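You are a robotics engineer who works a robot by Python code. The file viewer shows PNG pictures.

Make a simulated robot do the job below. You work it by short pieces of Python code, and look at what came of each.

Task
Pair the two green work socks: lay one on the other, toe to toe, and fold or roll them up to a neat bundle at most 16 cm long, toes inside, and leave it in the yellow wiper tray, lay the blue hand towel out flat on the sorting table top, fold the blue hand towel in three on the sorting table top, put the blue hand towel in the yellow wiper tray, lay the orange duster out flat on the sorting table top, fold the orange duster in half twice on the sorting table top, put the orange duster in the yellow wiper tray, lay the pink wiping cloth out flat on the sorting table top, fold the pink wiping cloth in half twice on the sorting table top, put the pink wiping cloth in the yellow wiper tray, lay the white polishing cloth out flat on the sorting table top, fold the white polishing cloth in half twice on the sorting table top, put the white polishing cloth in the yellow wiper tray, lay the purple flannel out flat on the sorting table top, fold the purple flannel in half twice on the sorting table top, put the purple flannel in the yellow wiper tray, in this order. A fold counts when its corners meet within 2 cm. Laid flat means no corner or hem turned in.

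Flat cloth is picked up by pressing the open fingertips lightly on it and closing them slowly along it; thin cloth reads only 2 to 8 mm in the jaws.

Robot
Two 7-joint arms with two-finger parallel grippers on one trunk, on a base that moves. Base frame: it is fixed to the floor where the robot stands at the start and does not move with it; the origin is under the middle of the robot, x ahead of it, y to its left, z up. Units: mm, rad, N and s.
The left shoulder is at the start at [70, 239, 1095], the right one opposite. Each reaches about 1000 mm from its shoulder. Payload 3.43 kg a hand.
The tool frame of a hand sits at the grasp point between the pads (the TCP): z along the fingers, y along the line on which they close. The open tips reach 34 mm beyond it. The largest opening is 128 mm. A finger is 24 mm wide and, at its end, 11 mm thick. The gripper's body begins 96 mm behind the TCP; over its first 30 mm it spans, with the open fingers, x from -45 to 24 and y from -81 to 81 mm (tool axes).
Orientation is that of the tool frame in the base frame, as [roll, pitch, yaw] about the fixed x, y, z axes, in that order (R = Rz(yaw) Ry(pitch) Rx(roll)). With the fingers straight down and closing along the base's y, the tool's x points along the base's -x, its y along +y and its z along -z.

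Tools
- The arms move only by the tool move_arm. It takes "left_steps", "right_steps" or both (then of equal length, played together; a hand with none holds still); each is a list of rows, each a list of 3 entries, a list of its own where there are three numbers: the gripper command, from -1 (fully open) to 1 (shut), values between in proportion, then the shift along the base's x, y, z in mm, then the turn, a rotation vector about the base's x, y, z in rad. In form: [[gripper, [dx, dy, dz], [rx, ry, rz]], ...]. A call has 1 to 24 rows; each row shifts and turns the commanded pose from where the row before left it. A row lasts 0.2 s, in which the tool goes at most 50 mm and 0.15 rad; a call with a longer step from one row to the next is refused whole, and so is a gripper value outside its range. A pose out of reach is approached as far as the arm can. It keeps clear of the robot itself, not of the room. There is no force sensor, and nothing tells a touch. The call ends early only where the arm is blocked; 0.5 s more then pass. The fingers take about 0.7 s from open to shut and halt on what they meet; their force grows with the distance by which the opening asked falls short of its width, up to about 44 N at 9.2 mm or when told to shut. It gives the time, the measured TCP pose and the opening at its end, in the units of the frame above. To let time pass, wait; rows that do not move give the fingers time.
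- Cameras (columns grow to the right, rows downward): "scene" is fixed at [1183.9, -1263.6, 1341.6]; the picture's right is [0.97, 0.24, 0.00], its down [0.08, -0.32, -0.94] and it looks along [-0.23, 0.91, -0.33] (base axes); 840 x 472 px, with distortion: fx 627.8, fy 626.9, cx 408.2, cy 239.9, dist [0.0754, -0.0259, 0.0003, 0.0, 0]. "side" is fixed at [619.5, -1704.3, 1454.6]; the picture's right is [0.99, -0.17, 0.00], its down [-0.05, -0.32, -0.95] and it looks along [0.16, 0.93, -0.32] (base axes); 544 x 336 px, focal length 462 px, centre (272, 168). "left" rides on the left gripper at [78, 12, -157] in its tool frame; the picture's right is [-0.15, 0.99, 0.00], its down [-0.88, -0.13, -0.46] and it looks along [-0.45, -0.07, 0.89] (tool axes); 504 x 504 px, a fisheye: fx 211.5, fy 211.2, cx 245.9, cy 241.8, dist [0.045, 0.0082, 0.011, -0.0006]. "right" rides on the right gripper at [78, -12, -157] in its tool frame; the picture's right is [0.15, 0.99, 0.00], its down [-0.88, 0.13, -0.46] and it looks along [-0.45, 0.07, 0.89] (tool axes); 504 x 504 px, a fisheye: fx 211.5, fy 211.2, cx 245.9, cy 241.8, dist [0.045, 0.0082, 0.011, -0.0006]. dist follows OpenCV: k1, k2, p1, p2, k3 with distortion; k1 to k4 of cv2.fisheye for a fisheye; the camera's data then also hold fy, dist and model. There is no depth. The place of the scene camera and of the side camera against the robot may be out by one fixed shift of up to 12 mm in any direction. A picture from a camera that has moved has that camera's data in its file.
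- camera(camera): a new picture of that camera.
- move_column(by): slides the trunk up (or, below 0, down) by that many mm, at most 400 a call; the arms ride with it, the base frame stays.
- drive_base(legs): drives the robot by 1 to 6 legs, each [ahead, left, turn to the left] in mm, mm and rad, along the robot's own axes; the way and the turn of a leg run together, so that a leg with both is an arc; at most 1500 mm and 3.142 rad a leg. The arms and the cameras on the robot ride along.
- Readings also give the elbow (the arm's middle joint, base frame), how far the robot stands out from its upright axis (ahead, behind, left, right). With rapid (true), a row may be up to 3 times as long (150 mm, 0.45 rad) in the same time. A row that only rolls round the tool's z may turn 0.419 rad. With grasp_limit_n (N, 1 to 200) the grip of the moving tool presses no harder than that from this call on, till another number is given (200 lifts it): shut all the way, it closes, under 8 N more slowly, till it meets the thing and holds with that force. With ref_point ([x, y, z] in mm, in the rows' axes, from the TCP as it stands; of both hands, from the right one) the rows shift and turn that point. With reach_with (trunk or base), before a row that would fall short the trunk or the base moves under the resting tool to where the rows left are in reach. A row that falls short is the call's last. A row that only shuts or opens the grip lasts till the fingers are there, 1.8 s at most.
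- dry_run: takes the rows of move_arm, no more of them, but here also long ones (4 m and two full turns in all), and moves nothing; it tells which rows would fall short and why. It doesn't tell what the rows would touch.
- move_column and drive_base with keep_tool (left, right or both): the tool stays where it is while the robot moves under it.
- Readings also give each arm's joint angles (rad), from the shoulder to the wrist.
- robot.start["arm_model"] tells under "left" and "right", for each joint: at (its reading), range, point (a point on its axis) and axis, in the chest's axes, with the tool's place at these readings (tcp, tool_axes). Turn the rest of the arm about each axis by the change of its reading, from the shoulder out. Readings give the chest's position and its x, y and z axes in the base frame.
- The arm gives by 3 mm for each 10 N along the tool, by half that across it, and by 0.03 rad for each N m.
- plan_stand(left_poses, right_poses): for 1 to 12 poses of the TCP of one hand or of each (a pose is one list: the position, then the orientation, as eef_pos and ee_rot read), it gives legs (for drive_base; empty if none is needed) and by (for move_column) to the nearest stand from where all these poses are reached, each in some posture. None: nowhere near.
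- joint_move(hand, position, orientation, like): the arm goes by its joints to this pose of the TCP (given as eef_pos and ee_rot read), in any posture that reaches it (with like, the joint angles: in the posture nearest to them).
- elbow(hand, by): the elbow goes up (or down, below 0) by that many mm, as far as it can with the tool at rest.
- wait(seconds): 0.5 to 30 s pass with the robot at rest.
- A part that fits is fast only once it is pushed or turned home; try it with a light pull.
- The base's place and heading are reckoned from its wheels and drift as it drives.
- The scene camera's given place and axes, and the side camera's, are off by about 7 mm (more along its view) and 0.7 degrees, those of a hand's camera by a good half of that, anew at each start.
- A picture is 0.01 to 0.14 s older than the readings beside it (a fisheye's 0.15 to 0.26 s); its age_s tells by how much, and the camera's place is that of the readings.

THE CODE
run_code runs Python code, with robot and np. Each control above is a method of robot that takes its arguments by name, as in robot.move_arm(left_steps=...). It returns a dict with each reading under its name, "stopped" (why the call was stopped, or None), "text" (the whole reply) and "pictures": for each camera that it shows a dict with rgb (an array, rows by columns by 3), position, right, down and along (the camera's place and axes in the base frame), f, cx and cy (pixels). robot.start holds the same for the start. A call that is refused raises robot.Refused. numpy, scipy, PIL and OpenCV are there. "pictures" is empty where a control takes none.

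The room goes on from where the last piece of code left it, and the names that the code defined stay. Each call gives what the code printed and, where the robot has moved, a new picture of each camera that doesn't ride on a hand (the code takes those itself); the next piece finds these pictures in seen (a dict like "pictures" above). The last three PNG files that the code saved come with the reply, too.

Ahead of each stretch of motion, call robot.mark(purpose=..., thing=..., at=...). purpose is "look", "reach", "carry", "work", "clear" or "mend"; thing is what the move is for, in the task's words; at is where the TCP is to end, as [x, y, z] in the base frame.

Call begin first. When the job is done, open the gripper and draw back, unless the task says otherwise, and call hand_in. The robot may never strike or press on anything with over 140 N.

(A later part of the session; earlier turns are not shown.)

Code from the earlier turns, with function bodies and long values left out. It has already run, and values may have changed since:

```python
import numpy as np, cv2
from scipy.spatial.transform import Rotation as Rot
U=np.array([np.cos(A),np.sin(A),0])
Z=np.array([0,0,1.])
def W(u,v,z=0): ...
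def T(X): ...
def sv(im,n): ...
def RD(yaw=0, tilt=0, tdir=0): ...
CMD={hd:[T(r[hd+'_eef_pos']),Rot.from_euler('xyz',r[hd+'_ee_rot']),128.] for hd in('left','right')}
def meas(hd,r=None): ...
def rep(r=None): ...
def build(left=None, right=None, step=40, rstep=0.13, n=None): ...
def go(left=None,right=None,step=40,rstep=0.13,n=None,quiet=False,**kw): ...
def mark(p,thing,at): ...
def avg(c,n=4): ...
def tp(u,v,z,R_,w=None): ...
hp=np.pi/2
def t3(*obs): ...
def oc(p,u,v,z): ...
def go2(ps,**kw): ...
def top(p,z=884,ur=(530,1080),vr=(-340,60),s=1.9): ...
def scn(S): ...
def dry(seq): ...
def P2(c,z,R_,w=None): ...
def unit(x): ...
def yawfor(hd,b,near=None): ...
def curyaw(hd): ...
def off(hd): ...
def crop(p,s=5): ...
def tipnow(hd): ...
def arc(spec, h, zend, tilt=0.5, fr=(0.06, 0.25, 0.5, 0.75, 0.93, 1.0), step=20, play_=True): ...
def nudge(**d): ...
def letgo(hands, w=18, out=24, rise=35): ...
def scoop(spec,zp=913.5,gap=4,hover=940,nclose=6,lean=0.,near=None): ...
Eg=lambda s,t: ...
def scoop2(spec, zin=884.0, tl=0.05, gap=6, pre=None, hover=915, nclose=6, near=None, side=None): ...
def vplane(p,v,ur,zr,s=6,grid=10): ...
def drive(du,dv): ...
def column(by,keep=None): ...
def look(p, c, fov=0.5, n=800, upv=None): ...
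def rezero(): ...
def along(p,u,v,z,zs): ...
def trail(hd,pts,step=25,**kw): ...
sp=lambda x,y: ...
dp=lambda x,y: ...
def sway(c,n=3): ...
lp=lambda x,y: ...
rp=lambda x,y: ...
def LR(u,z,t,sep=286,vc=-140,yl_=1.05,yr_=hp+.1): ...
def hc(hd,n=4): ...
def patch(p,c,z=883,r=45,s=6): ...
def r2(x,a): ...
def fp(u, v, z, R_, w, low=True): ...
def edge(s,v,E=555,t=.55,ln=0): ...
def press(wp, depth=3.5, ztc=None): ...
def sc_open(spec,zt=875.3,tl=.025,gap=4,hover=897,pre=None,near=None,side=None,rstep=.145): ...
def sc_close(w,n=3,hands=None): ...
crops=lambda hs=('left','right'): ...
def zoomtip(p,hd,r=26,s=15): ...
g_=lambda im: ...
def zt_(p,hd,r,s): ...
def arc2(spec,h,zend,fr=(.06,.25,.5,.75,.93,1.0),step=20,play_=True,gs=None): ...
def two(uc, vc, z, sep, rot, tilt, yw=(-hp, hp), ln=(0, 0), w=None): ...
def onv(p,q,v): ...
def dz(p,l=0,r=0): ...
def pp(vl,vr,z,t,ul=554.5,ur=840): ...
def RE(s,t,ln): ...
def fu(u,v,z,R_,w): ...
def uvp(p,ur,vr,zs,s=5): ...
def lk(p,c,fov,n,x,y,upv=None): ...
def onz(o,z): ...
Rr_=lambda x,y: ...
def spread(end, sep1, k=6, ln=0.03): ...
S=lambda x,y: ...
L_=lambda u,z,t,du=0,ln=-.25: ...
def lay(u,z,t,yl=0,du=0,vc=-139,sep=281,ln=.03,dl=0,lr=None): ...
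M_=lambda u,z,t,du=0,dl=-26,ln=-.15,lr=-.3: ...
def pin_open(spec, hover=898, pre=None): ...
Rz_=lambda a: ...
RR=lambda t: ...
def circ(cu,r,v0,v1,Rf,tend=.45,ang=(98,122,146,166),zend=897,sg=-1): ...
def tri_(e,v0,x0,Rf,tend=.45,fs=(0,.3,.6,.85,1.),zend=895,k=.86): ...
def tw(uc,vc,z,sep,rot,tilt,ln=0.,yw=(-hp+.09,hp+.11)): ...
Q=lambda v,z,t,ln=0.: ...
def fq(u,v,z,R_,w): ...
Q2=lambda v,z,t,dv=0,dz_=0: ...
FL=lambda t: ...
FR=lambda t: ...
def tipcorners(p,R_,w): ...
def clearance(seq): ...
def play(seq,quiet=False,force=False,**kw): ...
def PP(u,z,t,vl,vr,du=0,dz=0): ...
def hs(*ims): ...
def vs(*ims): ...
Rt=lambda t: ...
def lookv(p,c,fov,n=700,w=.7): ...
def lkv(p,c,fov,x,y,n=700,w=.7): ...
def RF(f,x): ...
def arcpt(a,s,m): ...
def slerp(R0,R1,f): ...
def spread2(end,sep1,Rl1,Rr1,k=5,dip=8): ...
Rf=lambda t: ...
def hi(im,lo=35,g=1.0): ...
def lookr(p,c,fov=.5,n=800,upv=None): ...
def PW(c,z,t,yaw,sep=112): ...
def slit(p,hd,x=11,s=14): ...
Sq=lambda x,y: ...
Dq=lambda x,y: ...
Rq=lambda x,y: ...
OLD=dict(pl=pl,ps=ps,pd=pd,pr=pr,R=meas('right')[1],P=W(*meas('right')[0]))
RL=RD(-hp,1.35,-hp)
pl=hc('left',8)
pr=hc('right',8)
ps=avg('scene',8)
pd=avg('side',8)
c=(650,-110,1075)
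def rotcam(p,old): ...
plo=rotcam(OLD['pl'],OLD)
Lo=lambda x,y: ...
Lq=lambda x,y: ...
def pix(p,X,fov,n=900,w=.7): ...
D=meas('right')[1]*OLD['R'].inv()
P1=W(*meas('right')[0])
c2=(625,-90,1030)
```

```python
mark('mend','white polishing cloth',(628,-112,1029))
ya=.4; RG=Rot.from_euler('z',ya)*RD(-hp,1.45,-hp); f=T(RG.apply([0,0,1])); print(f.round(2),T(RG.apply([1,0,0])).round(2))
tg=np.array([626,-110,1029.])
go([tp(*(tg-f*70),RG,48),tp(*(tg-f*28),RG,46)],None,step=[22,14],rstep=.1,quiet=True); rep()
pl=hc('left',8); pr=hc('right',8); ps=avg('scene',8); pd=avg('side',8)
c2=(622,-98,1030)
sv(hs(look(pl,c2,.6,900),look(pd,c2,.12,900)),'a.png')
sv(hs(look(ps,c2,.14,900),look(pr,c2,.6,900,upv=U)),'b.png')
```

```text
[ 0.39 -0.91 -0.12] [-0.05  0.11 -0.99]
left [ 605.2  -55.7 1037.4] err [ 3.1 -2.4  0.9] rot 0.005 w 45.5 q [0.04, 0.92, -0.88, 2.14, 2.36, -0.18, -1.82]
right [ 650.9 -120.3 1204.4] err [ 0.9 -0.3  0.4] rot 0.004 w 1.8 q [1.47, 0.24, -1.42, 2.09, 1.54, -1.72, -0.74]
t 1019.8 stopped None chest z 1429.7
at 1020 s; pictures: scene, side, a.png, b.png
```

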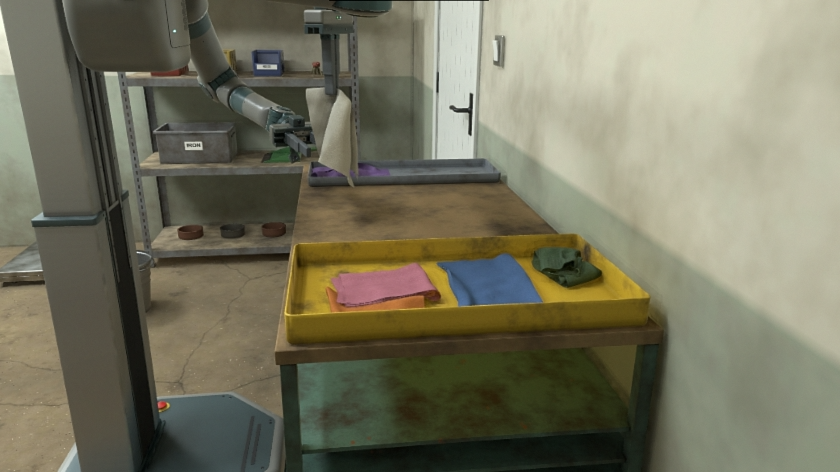

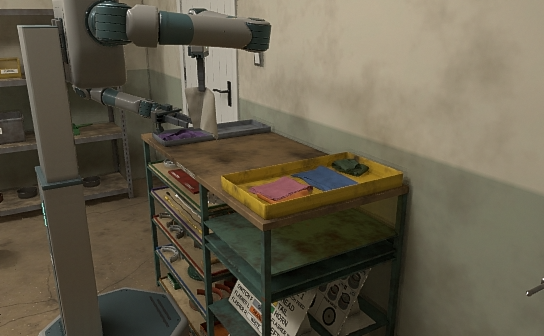

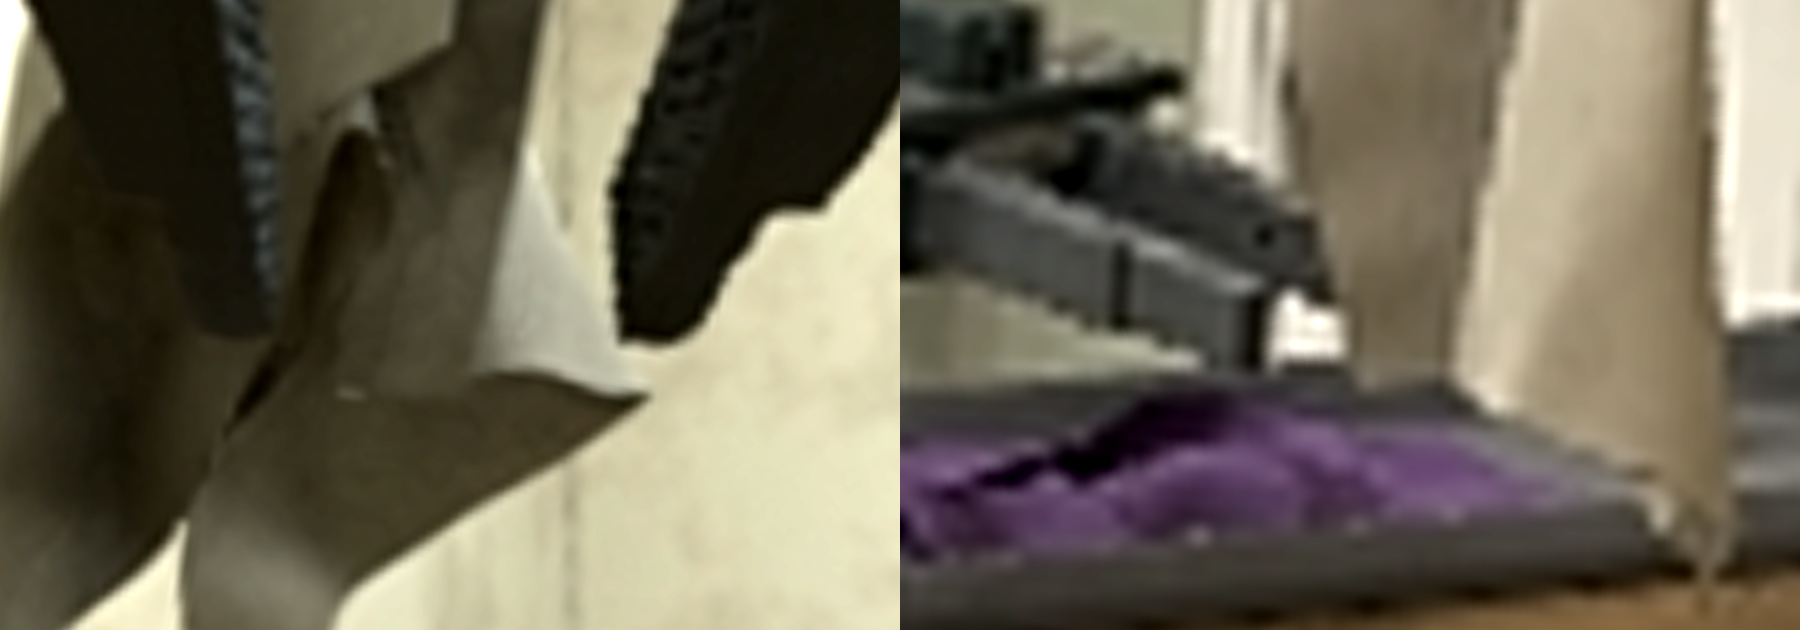

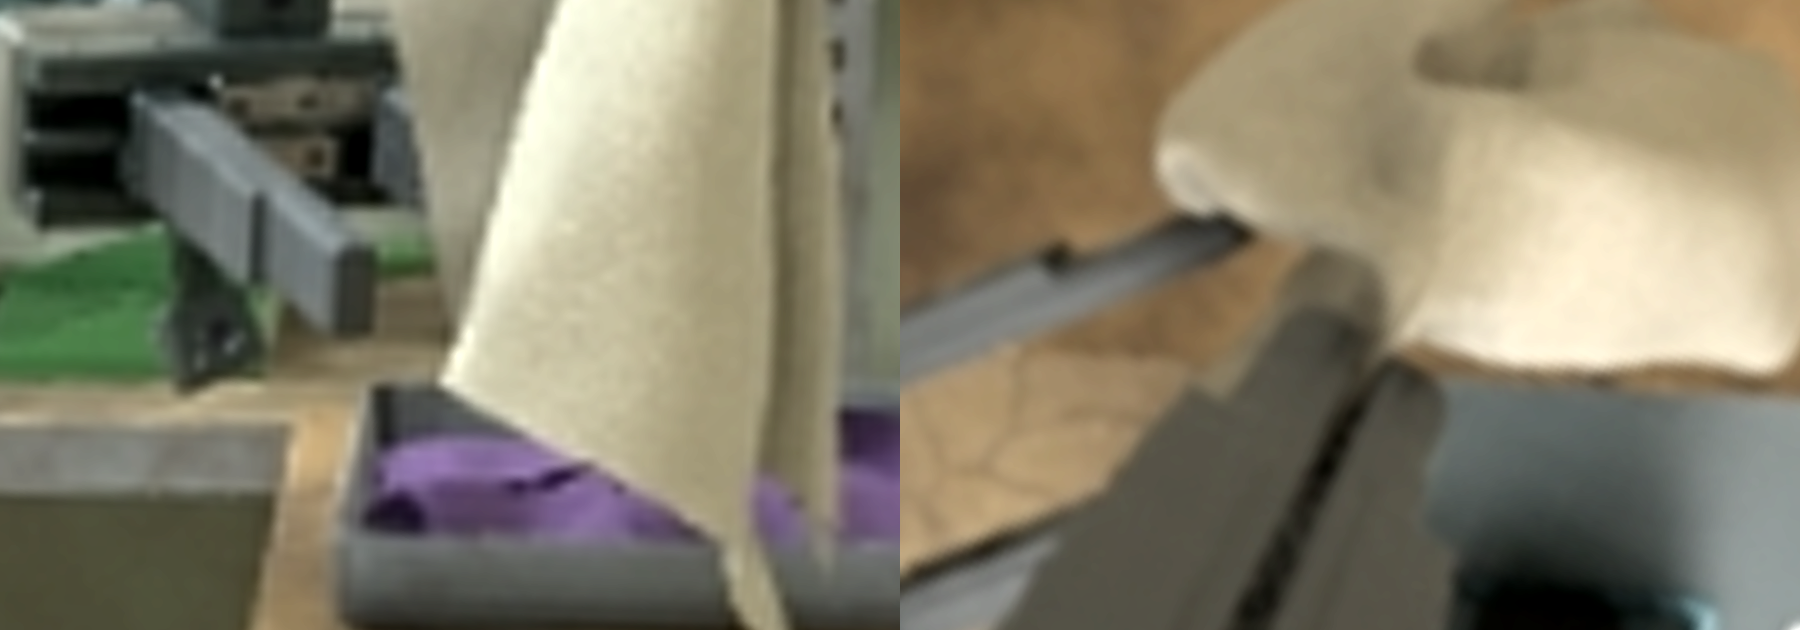

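```python
print(T(pl['position']))
pl_prev=None
n1=lk(pl,c2,.6,900,470,378)
X=np.array([[619,-100,1019.],[622,-80,1017.]])
for v_ in (-85,-90,-95,-100,-105): print(onv(*n1,v_),onv(*lk(pl,c2,.6,900,345,393),v_-25),onv(*lk(pl,c2,.6,900,495,260),v_+5))
print(t3(n1,Lo(303,602)),t3(n1,lk(pd,c2,.12,900,458,388)))
```

```text
[550.70219873 102.3958719  978.90753   ]
[ 614.5  -85.  1017.7] [ 643.7 -110.  1021.8] [ 609.2  -80.  1032.3]
[ 616.2  -90.  1018.7] [ 645.9 -115.  1022.8] [ 610.8  -85.  1033.8]
[ 617.9  -95.  1019.7] [ 648.  -120.  1023.8] [ 612.4  -90.  1035.3]
[ 619.6 -100.  1020.8] [ 650.2 -125.  1024.8] [ 614.   -95.  1036.7]
[ 621.3 -105.  1021.8] [ 652.4 -130.  1025.9] [ 615.6 -100.  1038.2]
(array([ 619.1,  -96.4, 1021.8]), [1.8, 1.8]) (array([ 621.1, -106.2, 1017.5]), [4.5, 4.5])
at 1020 s; pictures: none, as the robot has not moved
```

```python
RG=Rot.from_euler('z',.52)*RD(-hp,1.45,-hp)
go([tp(625,-110,1030,RG,42),tp(625,-110,1030,RG,0)],None,step=[9,9],n=[0,4],rstep=.05,quiet=True); rep()
pl=hc('left',8); ps=avg('scene',8); pd=avg('side',8)
sv(hs(look(pl,c2,.6,900),look(pd,c2,.12,900)),'a.png')
sv(slit(pl,'left'),'b.png')
```

```text
left [ 611.3  -81.8 1035.3] err [ 3.1 -1.1  1.2] rot 0.002 w 2.0 q [0.07, 0.86, -0.98, 2.18, 2.3, 0.04, -1.8]
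right [ 650.9 -120.5 1204.4] err [ 0.9 -0.5  0.4] rot 0.004 w 1.8 q [1.47, 0.24, -1.42, 2.09, 1.54, -1.72, -0.74]
t 1028.1 stopped None chest z 1429.7
at 1029 s; pictures: scene, side, a.png, b.png
```

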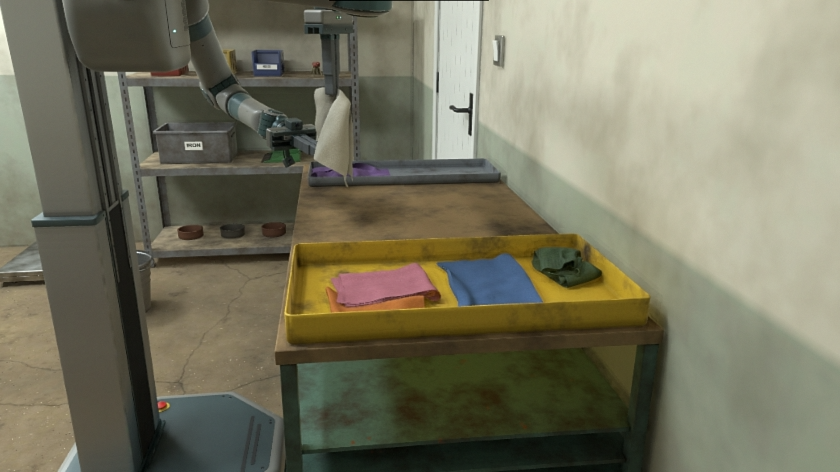

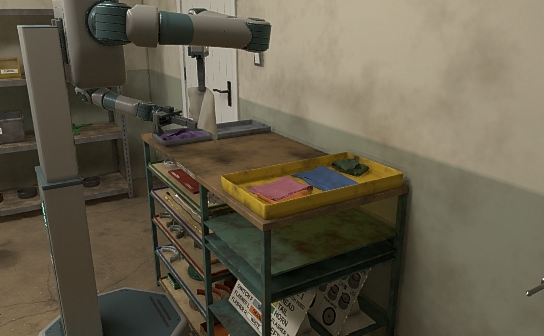

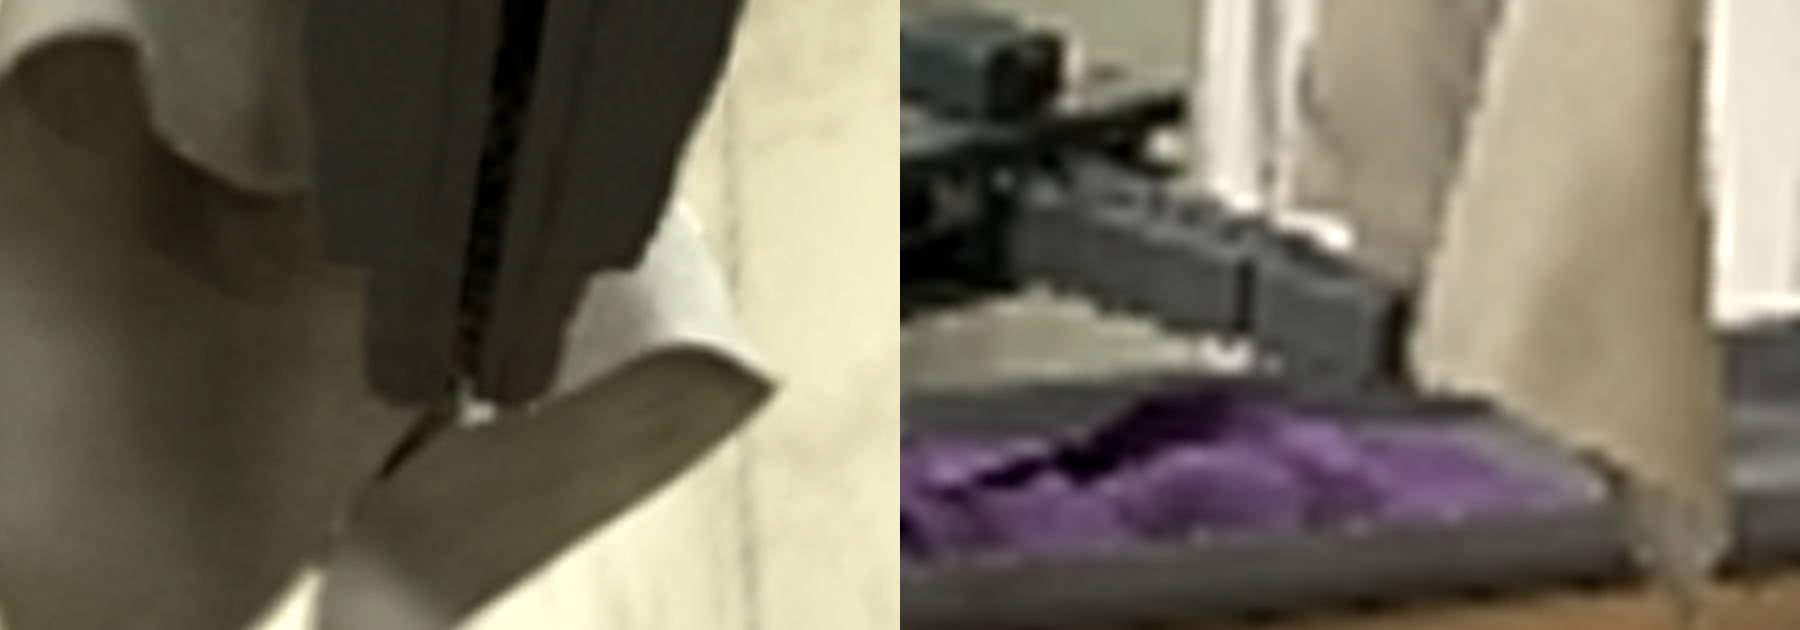

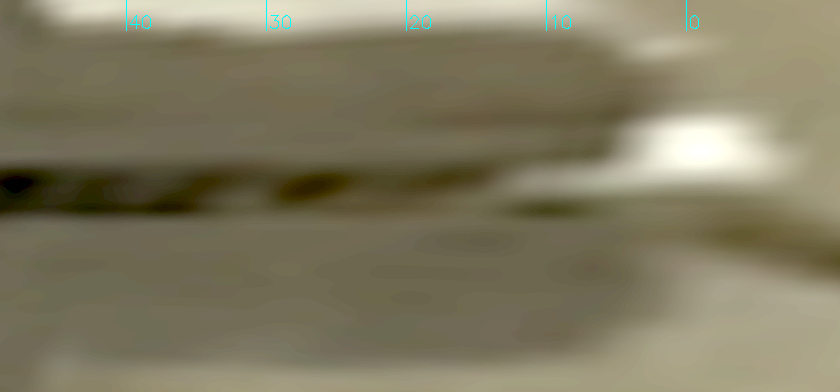

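```python
mark('mend','white polishing cloth',(640,-20,1330))
L=[tp(625,-55,1110,Rot.from_euler('z',.35)*RD(-hp,1.1,-hp)),tp(632,-15,1210,Rot.from_euler('z',.15)*RD(-hp,.7,-hp)),tp(640,-10,1290,RD(-hp,.3,-hp))]
R=[tp(650,-135,1215,RD(hp+.7,0,0)),tp(650,-148,1260,RD(hp+.35,.1,hp)),tp(645,-150,1290,RD(hp,.25,hp))]
go(L,R,step=25,rstep=.11,quiet=True)
L=[None,tp(640,-10,1310,RD(-hp,.1,-hp)),tp(640,-15,1330,RD(-hp,-.3,-hp))]
R=[tp(645,-150,1290,RD(hp,.25,hp),40),tp(645,-240,1270,RD(hp,.6,hp),50),tp(645,-250,1090,RD(hp,1.3,hp),56)]
go(L,R,step=[20,28,30],n=[3,0,0],rstep=.12,quiet=True); rep()
robot.wait(seconds=2)
pr=hc('right',8); ps=avg('scene',8); pd=avg('side',8); pl=hc('left',6)
c=(640,-20,1140)
sv(hs(lookv(pr,c,1.2,900),lookv(ps,c,.36,900),lookv(pd,c,.3,900)),'a.png')
sv(look(pl,c,1.1,900,upv=U),'b.png')
```

```text
Traceback (most recent call last):
  File "code340", line 4, in <module>
    go(L,R,step=25,rstep=.11,quiet=True)
    ~~^^^^^^^^^^^^^^^^^^^^^^^^^^^^^^^^^^
  File "code6", line 71, in go
    def go(left=None,right=None,step=40,rstep=0.13,n=None,quiet=False,**kw): return play(build(left,right,step,rstep,n),quiet,**kw)
                                                                                    ~~~~^^^^^^^^^^^^^^^^^^^^^^^^^^^^^^^^^^^^^^^^^^^
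  File "code241", line 21, in play
    if 'every row is in reach' not in t: raise RuntimeError('dry: '+t)
                                         ^^^^^^^^^^^^^^^^^^^^^^^^^^^^^
RuntimeError: dry: left hand would fall short: row 7, 8, 9, 10, 11, 12, 13, 14 (row 7: joint 3, 4, 5 at its end (1 is at the shoulder); short by 9.0 mm and 0.035 rad; another posture of the arm reaches the last pose; with reach_with the robot looks for a place from which the rows are in reach)
at 1029 s; pictures: scene, side
```

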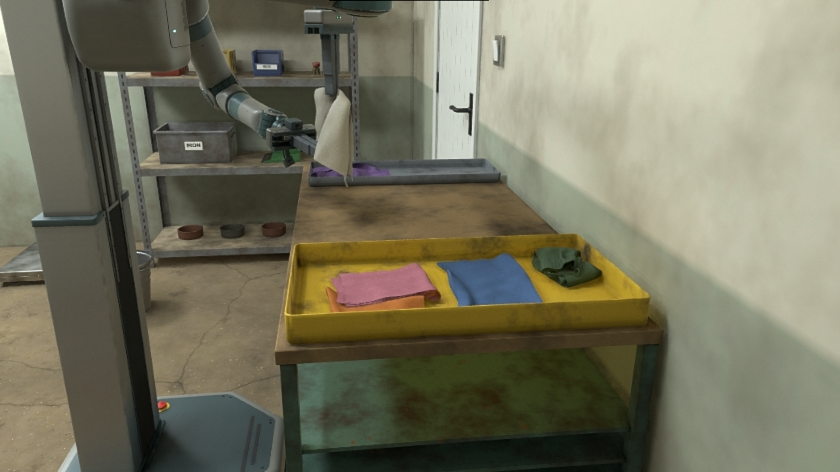

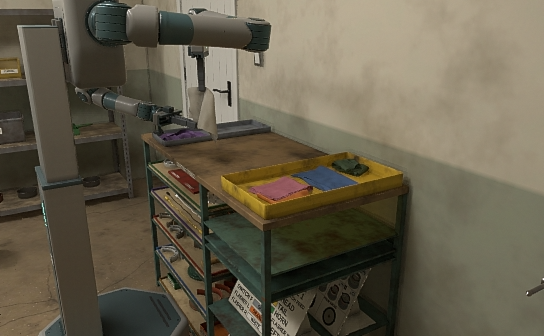

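```python
def tryp(L,R,step=25,rstep=.11):
    sq=build(L,R,step,rstep); c_=clearance(sq); t=dry(sq); print(c_,t[:260]); return not c_ and 'every row' in t
Rz=lambda a:Rot.from_euler('z',a)
L1=[tp(665,-70,1070,Rz(.15)*RD(-hp,1.25,-hp)),tp(705,-30,1160,RD(-hp,.8,-hp)),tp(720,-15,1280,RD(-hp,.3,-hp))]
R1=[tp(685,-130,1190,RD(hp+.65,0,0)),tp(715,-150,1235,RD(hp+.3,.1,hp)),tp(722,-155,1285,RD(hp,.25,hp))]
tryp(L1,R1)
L2=[None,tp(720,-15,1305,RD(-hp,.1,-hp)),tp(715,-20,1325,RD(-hp,-.3,-hp))]
R2=[tp(722,-155,1285,RD(hp,.25,hp),40),tp(720,-245,1265,RD(hp,.6,hp),50),tp(715,-255,1090,RD(hp,1.3,hp),56)]
tryp(L1+L2,R1+R2)
```

```text
None every row is in reach
None every row is in reach
at 1029 s; pictures: scene, side
```

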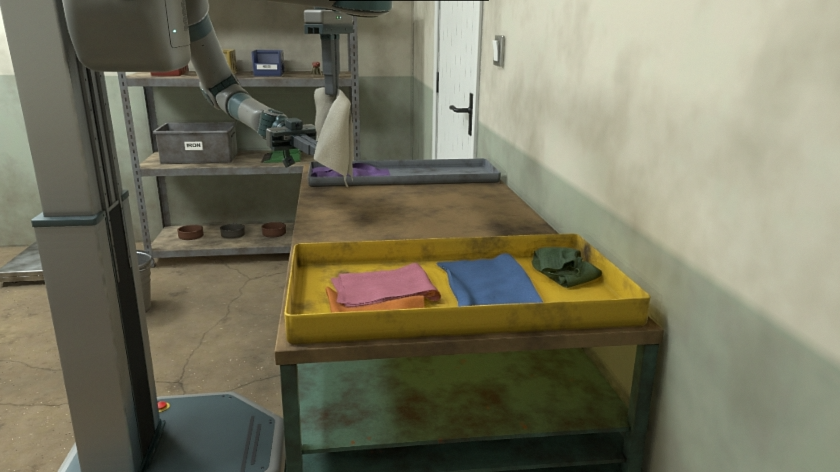

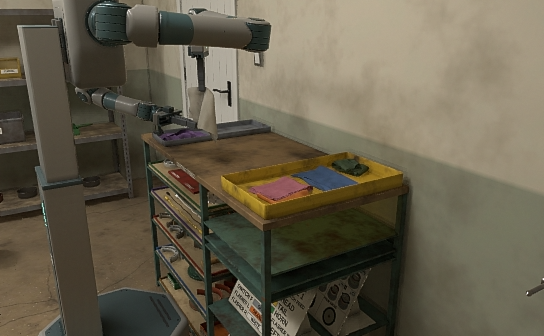

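```python
mark('mend','white polishing cloth',(715,-20,1325))
go(L1+L2,R1+R2,step=[25,25,25,20,28,30],n=[0,0,0,3,0,0],rstep=.115,quiet=True); rep()
robot.wait(seconds=2)
pr=hc('right',8); ps=avg('scene',8); pd=avg('side',8); pl=hc('left',6)
c=(715,-25,1135)
sv(hs(lookv(pr,c,1.2,900),lookv(ps,c,.36,900),lookv(pd,c,.3,900)),'a.png')
sv(look(pl,c,1.1,900,upv=U),'b.png')
```

```text
left [ 717.1  -32.7 1358.7] err [ 2.1 -2.7  1.2] rot 0.004 w 2.0 q [2.18, 0.35, -1.91, 1.92, 2.04, -1.6, -0.16]
right [ 716.5 -289.9 1100. ] err [ 1.5 -2.1  0.9] rot 0.007 w 56.0 q [0.49, 0.92, -0.8, 1.83, 2.22, -0.92, -1.4]
t 1037.9 stopped None chest z 1428.5
at 1040 s; pictures: scene, side, a.png, b.png
```

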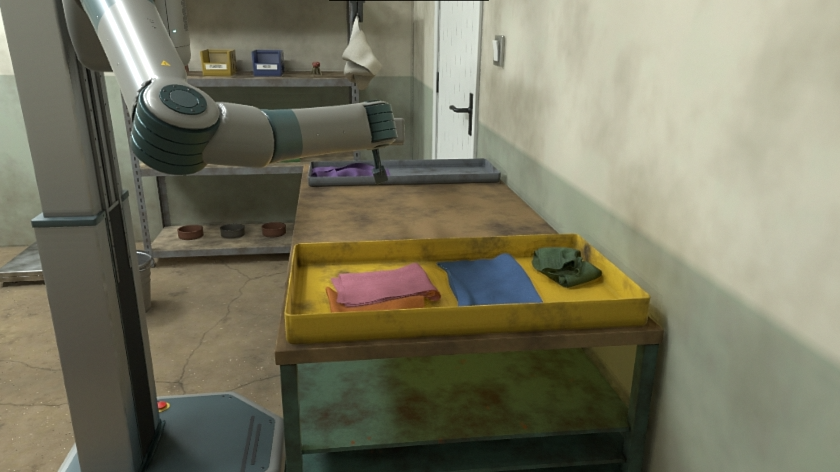

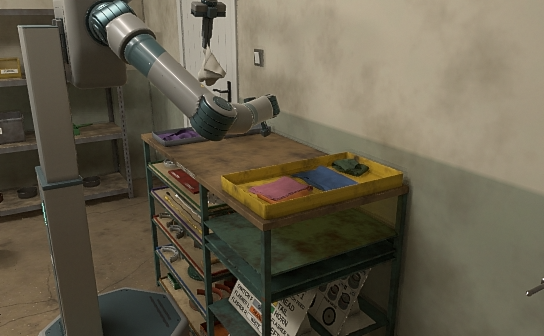

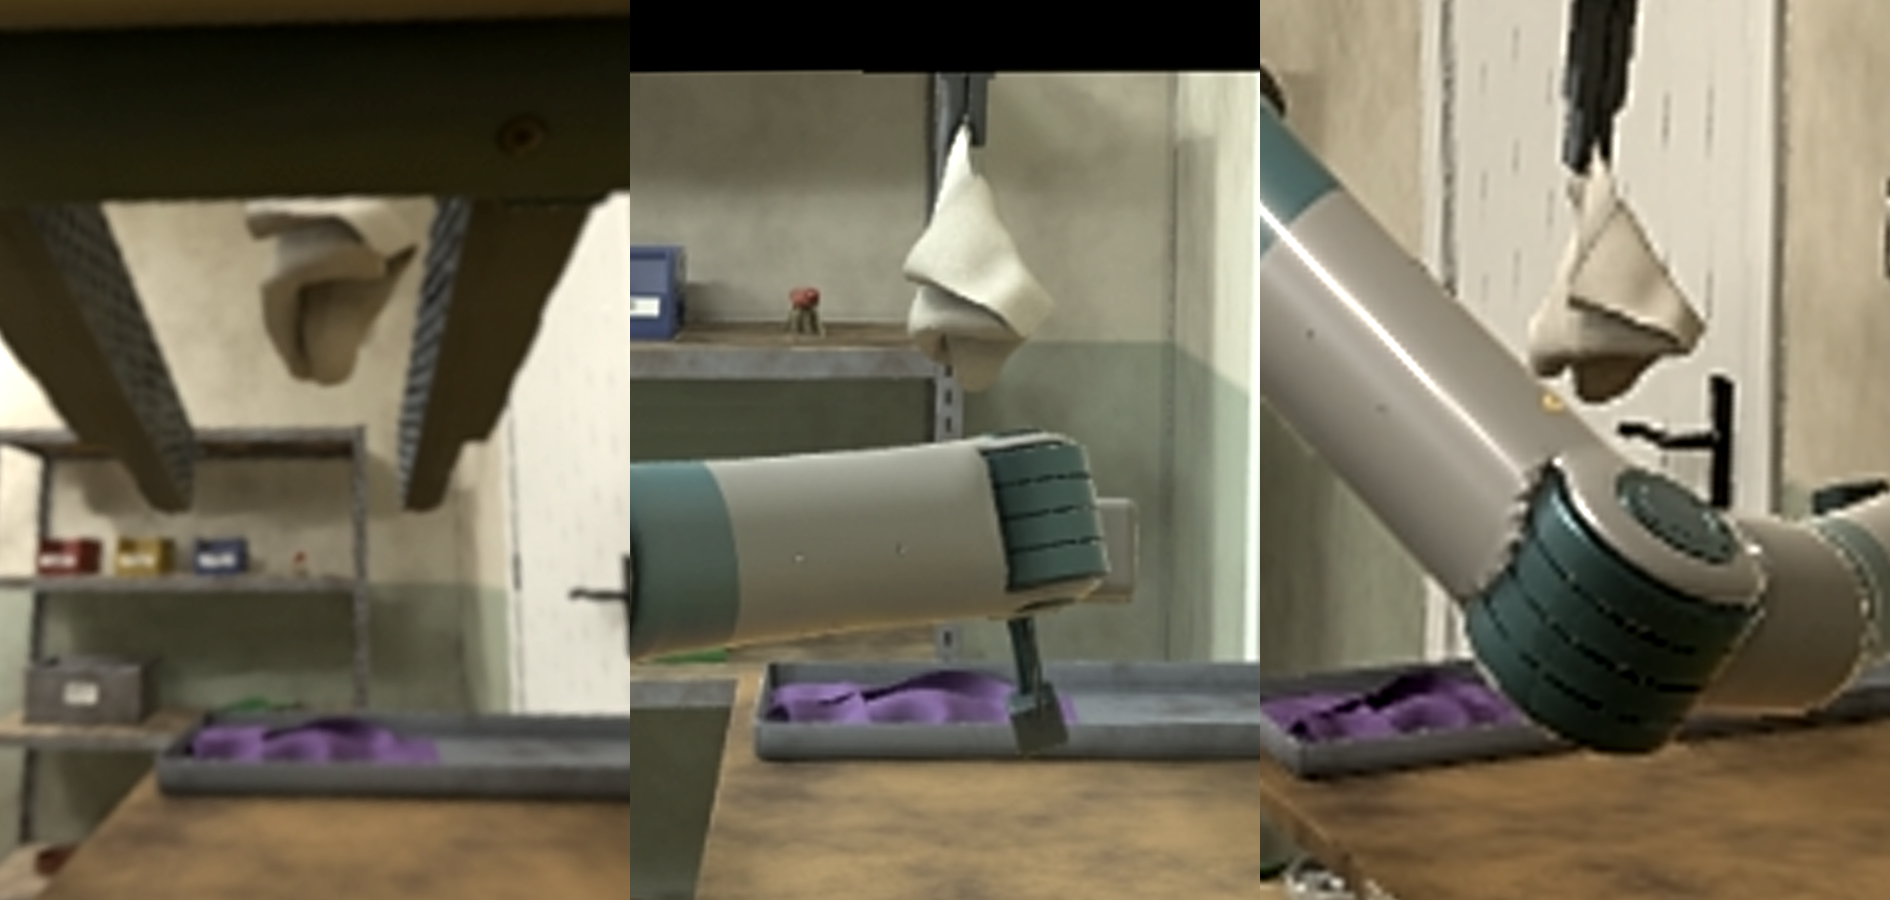

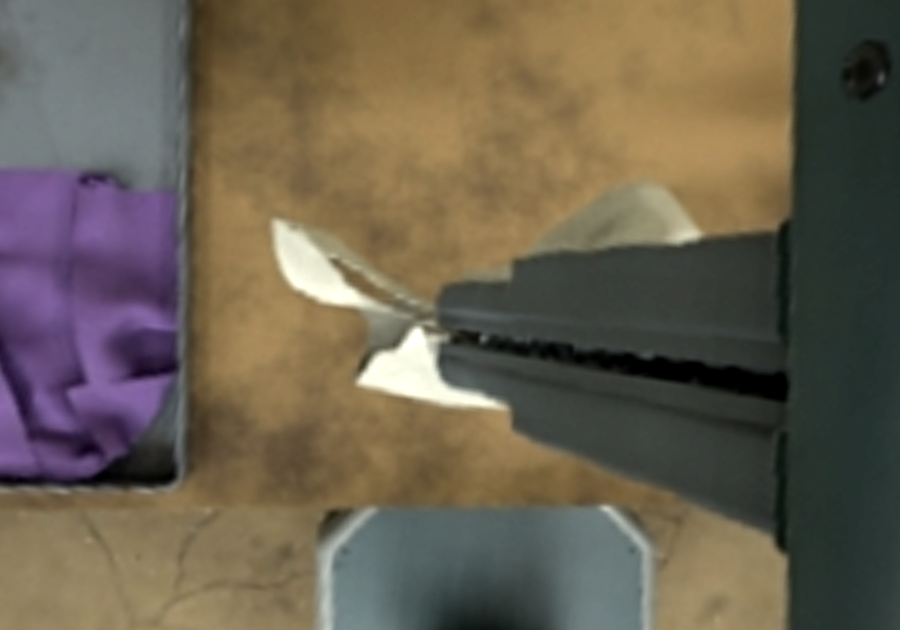

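```python
mark('mend','white polishing cloth',(715,-200,1250))
go(None,[tp(715,-200,1255,RD(hp,1.35,hp),56)],step=30,quiet=True)
pr=hc('right',10); ps=avg('scene',10); pd=avg('side',10); pl=hc('left',8)
c=(715,-25,1255)
sv(hs(look(pr,c,.7,900),look(ps,c,.17,900)),'a.png')
sv(hs(look(pl,c,.8,900,upv=U),look(pd,c,.14,900)),'b.png')
```

```text
at 1042 s; pictures: scene, side, a.png, b.png
```

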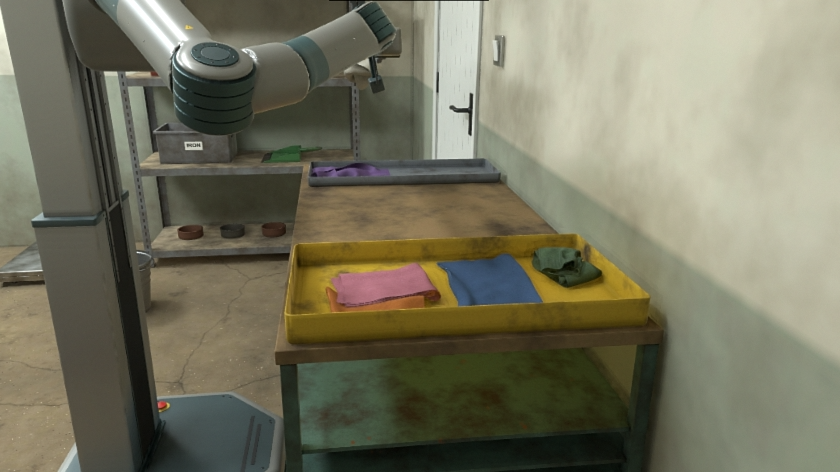

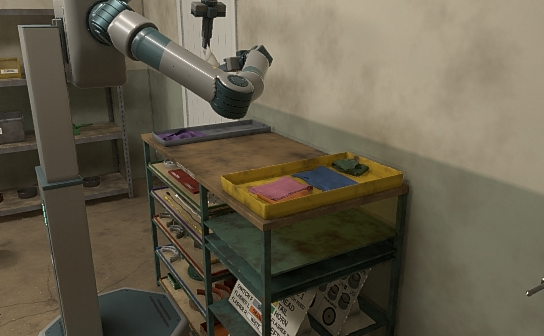

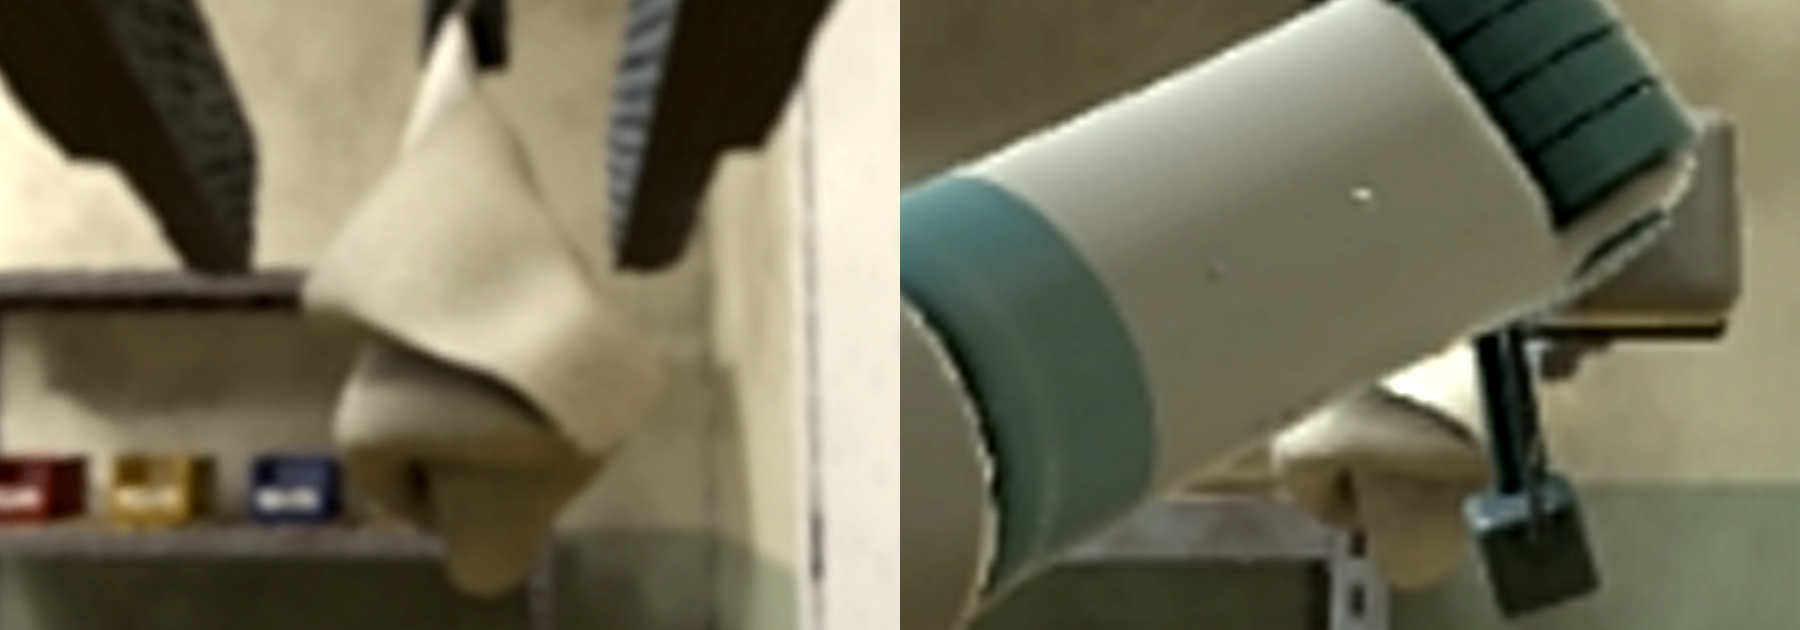

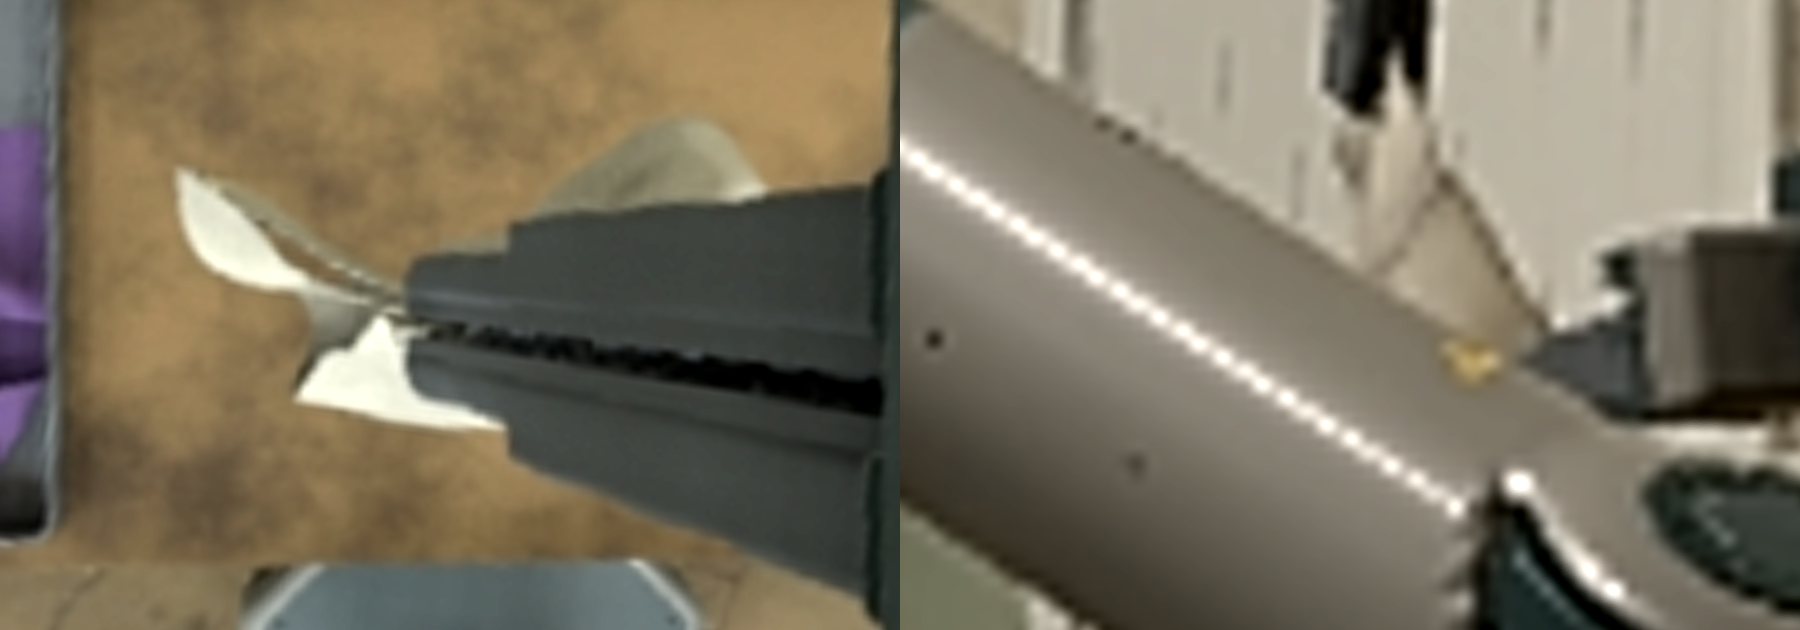

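```python
c0=(715,-25,1135)
S0=lambda x,y:lkv(ps,c0,.36,x-630,y,900); D0=lambda x,y:lkv(pd,c0,.3,x-1260,y,900)
Rq=lambda x,y:lk(pr,c,.7,900,x,y); Lq=lambda x,y:lk(pl,c,.8,900,x,y,upv=U)
F={'top':((975,175),(1617,195),(470,80)),'left':((904,272),(1570,300),(303,297)),'right':((1052,305),(1702,328),(665,365)),'lowr':((1025,345),(1690,355),(597,457)),'lowl':((910,325),(1532,340),(335,425)),'bot':((980,390),(1597,400),(485,595)),'jaw':((965,122),(1598,148),(455,8))}
for k,(a,b,d) in F.items(): print(k,t3(S0(*a),D0(*b)),t3(S0(*a),Rq(*d)),t3(D0(*b),Rq(*d)))
print(tipnow('left'))
print('bump',t3(Lq(690,120),Rq(665,365)))
for z in (1300,1280,1260,1240,1220): print(z,onz(Lq(178,170),z),onz(Lq(297,402),z),onz(Lq(385,315),z))
```

```text
top (array([ 732.1,  -55.6, 1306.9]), [3.3, 3.3]) (array([ 726.5,  -89.2, 1309.8]), [4.3, 4.3]) (array([ 720.7,  -84.1, 1308. ]), [2.5, 2.5])
left (array([ 686.9,  -86. , 1246.7]), [5.4, 5.4]) (array([ 685.7, -114.7, 1252.4]), [1.9, 1.9]) (array([ 680.8, -102.8, 1247.8]), [4.8, 4.8])
right (array([ 776.9,  -90.1, 1225.9]), [6.2, 6.2]) (array([ 772.6, -102.4, 1234.4]), [4.3, 4.3]) (array([ 762.6, -124.8, 1229.5]), [5.9, 5.9])
lowr (array([ 759.8, -107.2, 1207.2]), [1.9, 1.9]) (array([ 750.4, -179.7, 1215.7]), [4.2, 4.2]) (array([ 749. , -131.9, 1211.9]), [3.2, 3.2])
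lowl (array([ 693.3,   -5.8, 1209.8]), [3.6, 3.6]) (array([ 690.8, -106.1, 1221.6]), [0.2, 0.2]) (array([ 681. ,  -38.4, 1216.4]), [5.8, 5.8])
bot (array([ 738.2,   -9.2, 1167.9]), [3.6, 3.6]) (array([ 727.1, -201.1, 1193.3]), [1.4, 1.4]) (array([ 725.3,  -38.5, 1171.6]), [2.5, 2.5])
jaw (array([ 726.4,  -38.9, 1337.8]), [5.0, 5.0]) (array([ 722. ,  -50.7, 1341.5]), [4.8, 4.8]) (array([ 716.8,  -61.5, 1335.5]), [1.5, 1.5])
[ 715.  -20. 1325.]
bump (array([ 767.9,  -91.3, 1236.1]), [2.1, 2.1])
1300 [ 746.6   33.7 1300. ] [ 699.1   10.  1300. ] [ 717.    -8.1 1300. ]
1280 [ 748.2   36.8 1280. ] [ 696.7   11.2 1280. ] [ 716.1   -8.5 1280. ]
1260 [ 749.8   40.  1260. ] [ 694.2   12.3 1260. ] [ 715.2   -8.9 1260. ]
1240 [ 751.4   43.2 1240. ] [ 691.8   13.5 1240. ] [ 714.3   -9.4 1240. ]
1220 [ 753.    46.4 1220. ] [ 689.3   14.6 1220. ] [ 713.3   -9.8 1220. ]
at 1042 s; pictures: none, as the robot has not moved
```

```python
pts={'B':(608,-75,1060),'E133':(592,-85,1180),'apex':(651,-120,1178),'ctr':(690,-150,1140),'w1':(622,-201,1030),'C':(695,-158,965),'D':(718,-110,967),'w2':(690,-75,1040),'A':(619,-97,1020)}
t0=W(628,-111,1031); Rn=meas('left')[1]; t1=W(*meas('left')[0])+34*Rn.apply([0,0,1])
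for k,p_ in pts.items(): print(k,T(t1+(Rn*RG.inv()).apply(W(*p_)-t0)).round(0))
pr=hc('right',16)
sv(hs(hi(lookr(pr,c,.55,1000),25),hi(lookr(pl,(715,10,1280),.5,900,upv=U),15)),'a.png')
```

```text
B [ 718.  -59. 1361.]
E133 [ 699. -176. 1339.]
apex [ 733. -164. 1281.]
ctr [ 752. -118. 1243.]
w1 [ 667.   -8. 1252.]
C [ 752.   56. 1265.]
D [ 796.   49. 1295.]
w2 [ 789.  -31. 1325.]
A [ 716.  -15. 1344.]
at 1042 s; pictures: a.png
```

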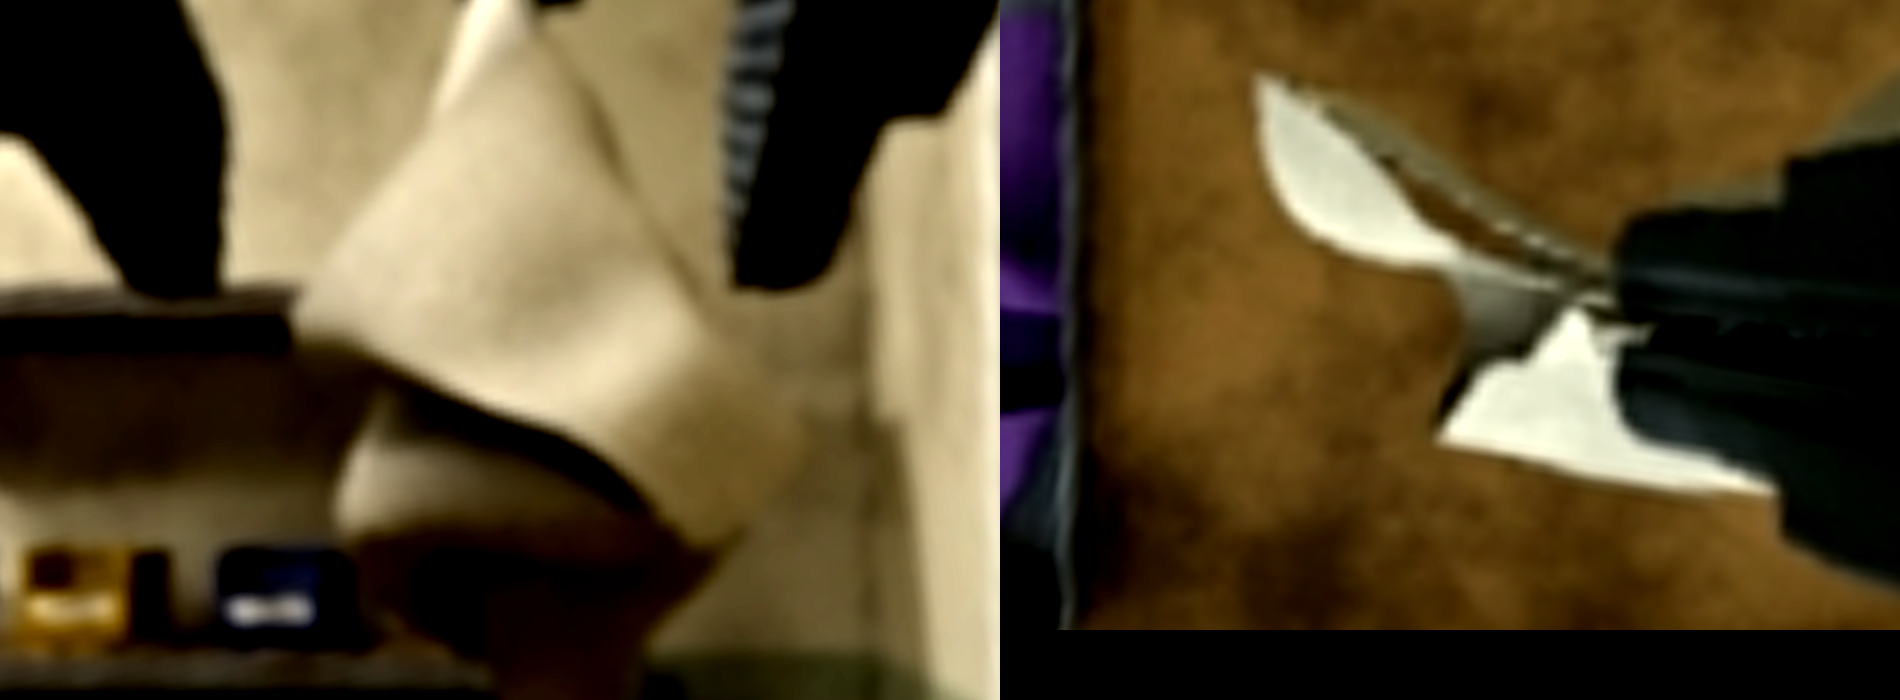

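```python
OLD=dict(pl=pl,ps=ps,pd=pd,pr=pr,R=meas('left')[1],P=W(*meas('left')[0]))
mark('mend','white polishing cloth',(715,-20,1325))
RLn=Rz(1.45)*CMD['left'][1]
go([tp(715,-20,1325,RLn)],[tp(715,-190,1275,RD(hp,1.4,hp),56)],step=15,rstep=.12,quiet=True)
robot.wait(seconds=1.5)
pr=hc('right',12); ps=avg('scene',4); pd=avg('side',6); pl=hc('left',8)
c=(715,-25,1255)
sv(hs(lookv(pr,c,.7,900,.9),lookv(pl,c,.9,900,.9)),'a.png')
```

```text
at 1047 s; pictures: scene, side, a.png
```

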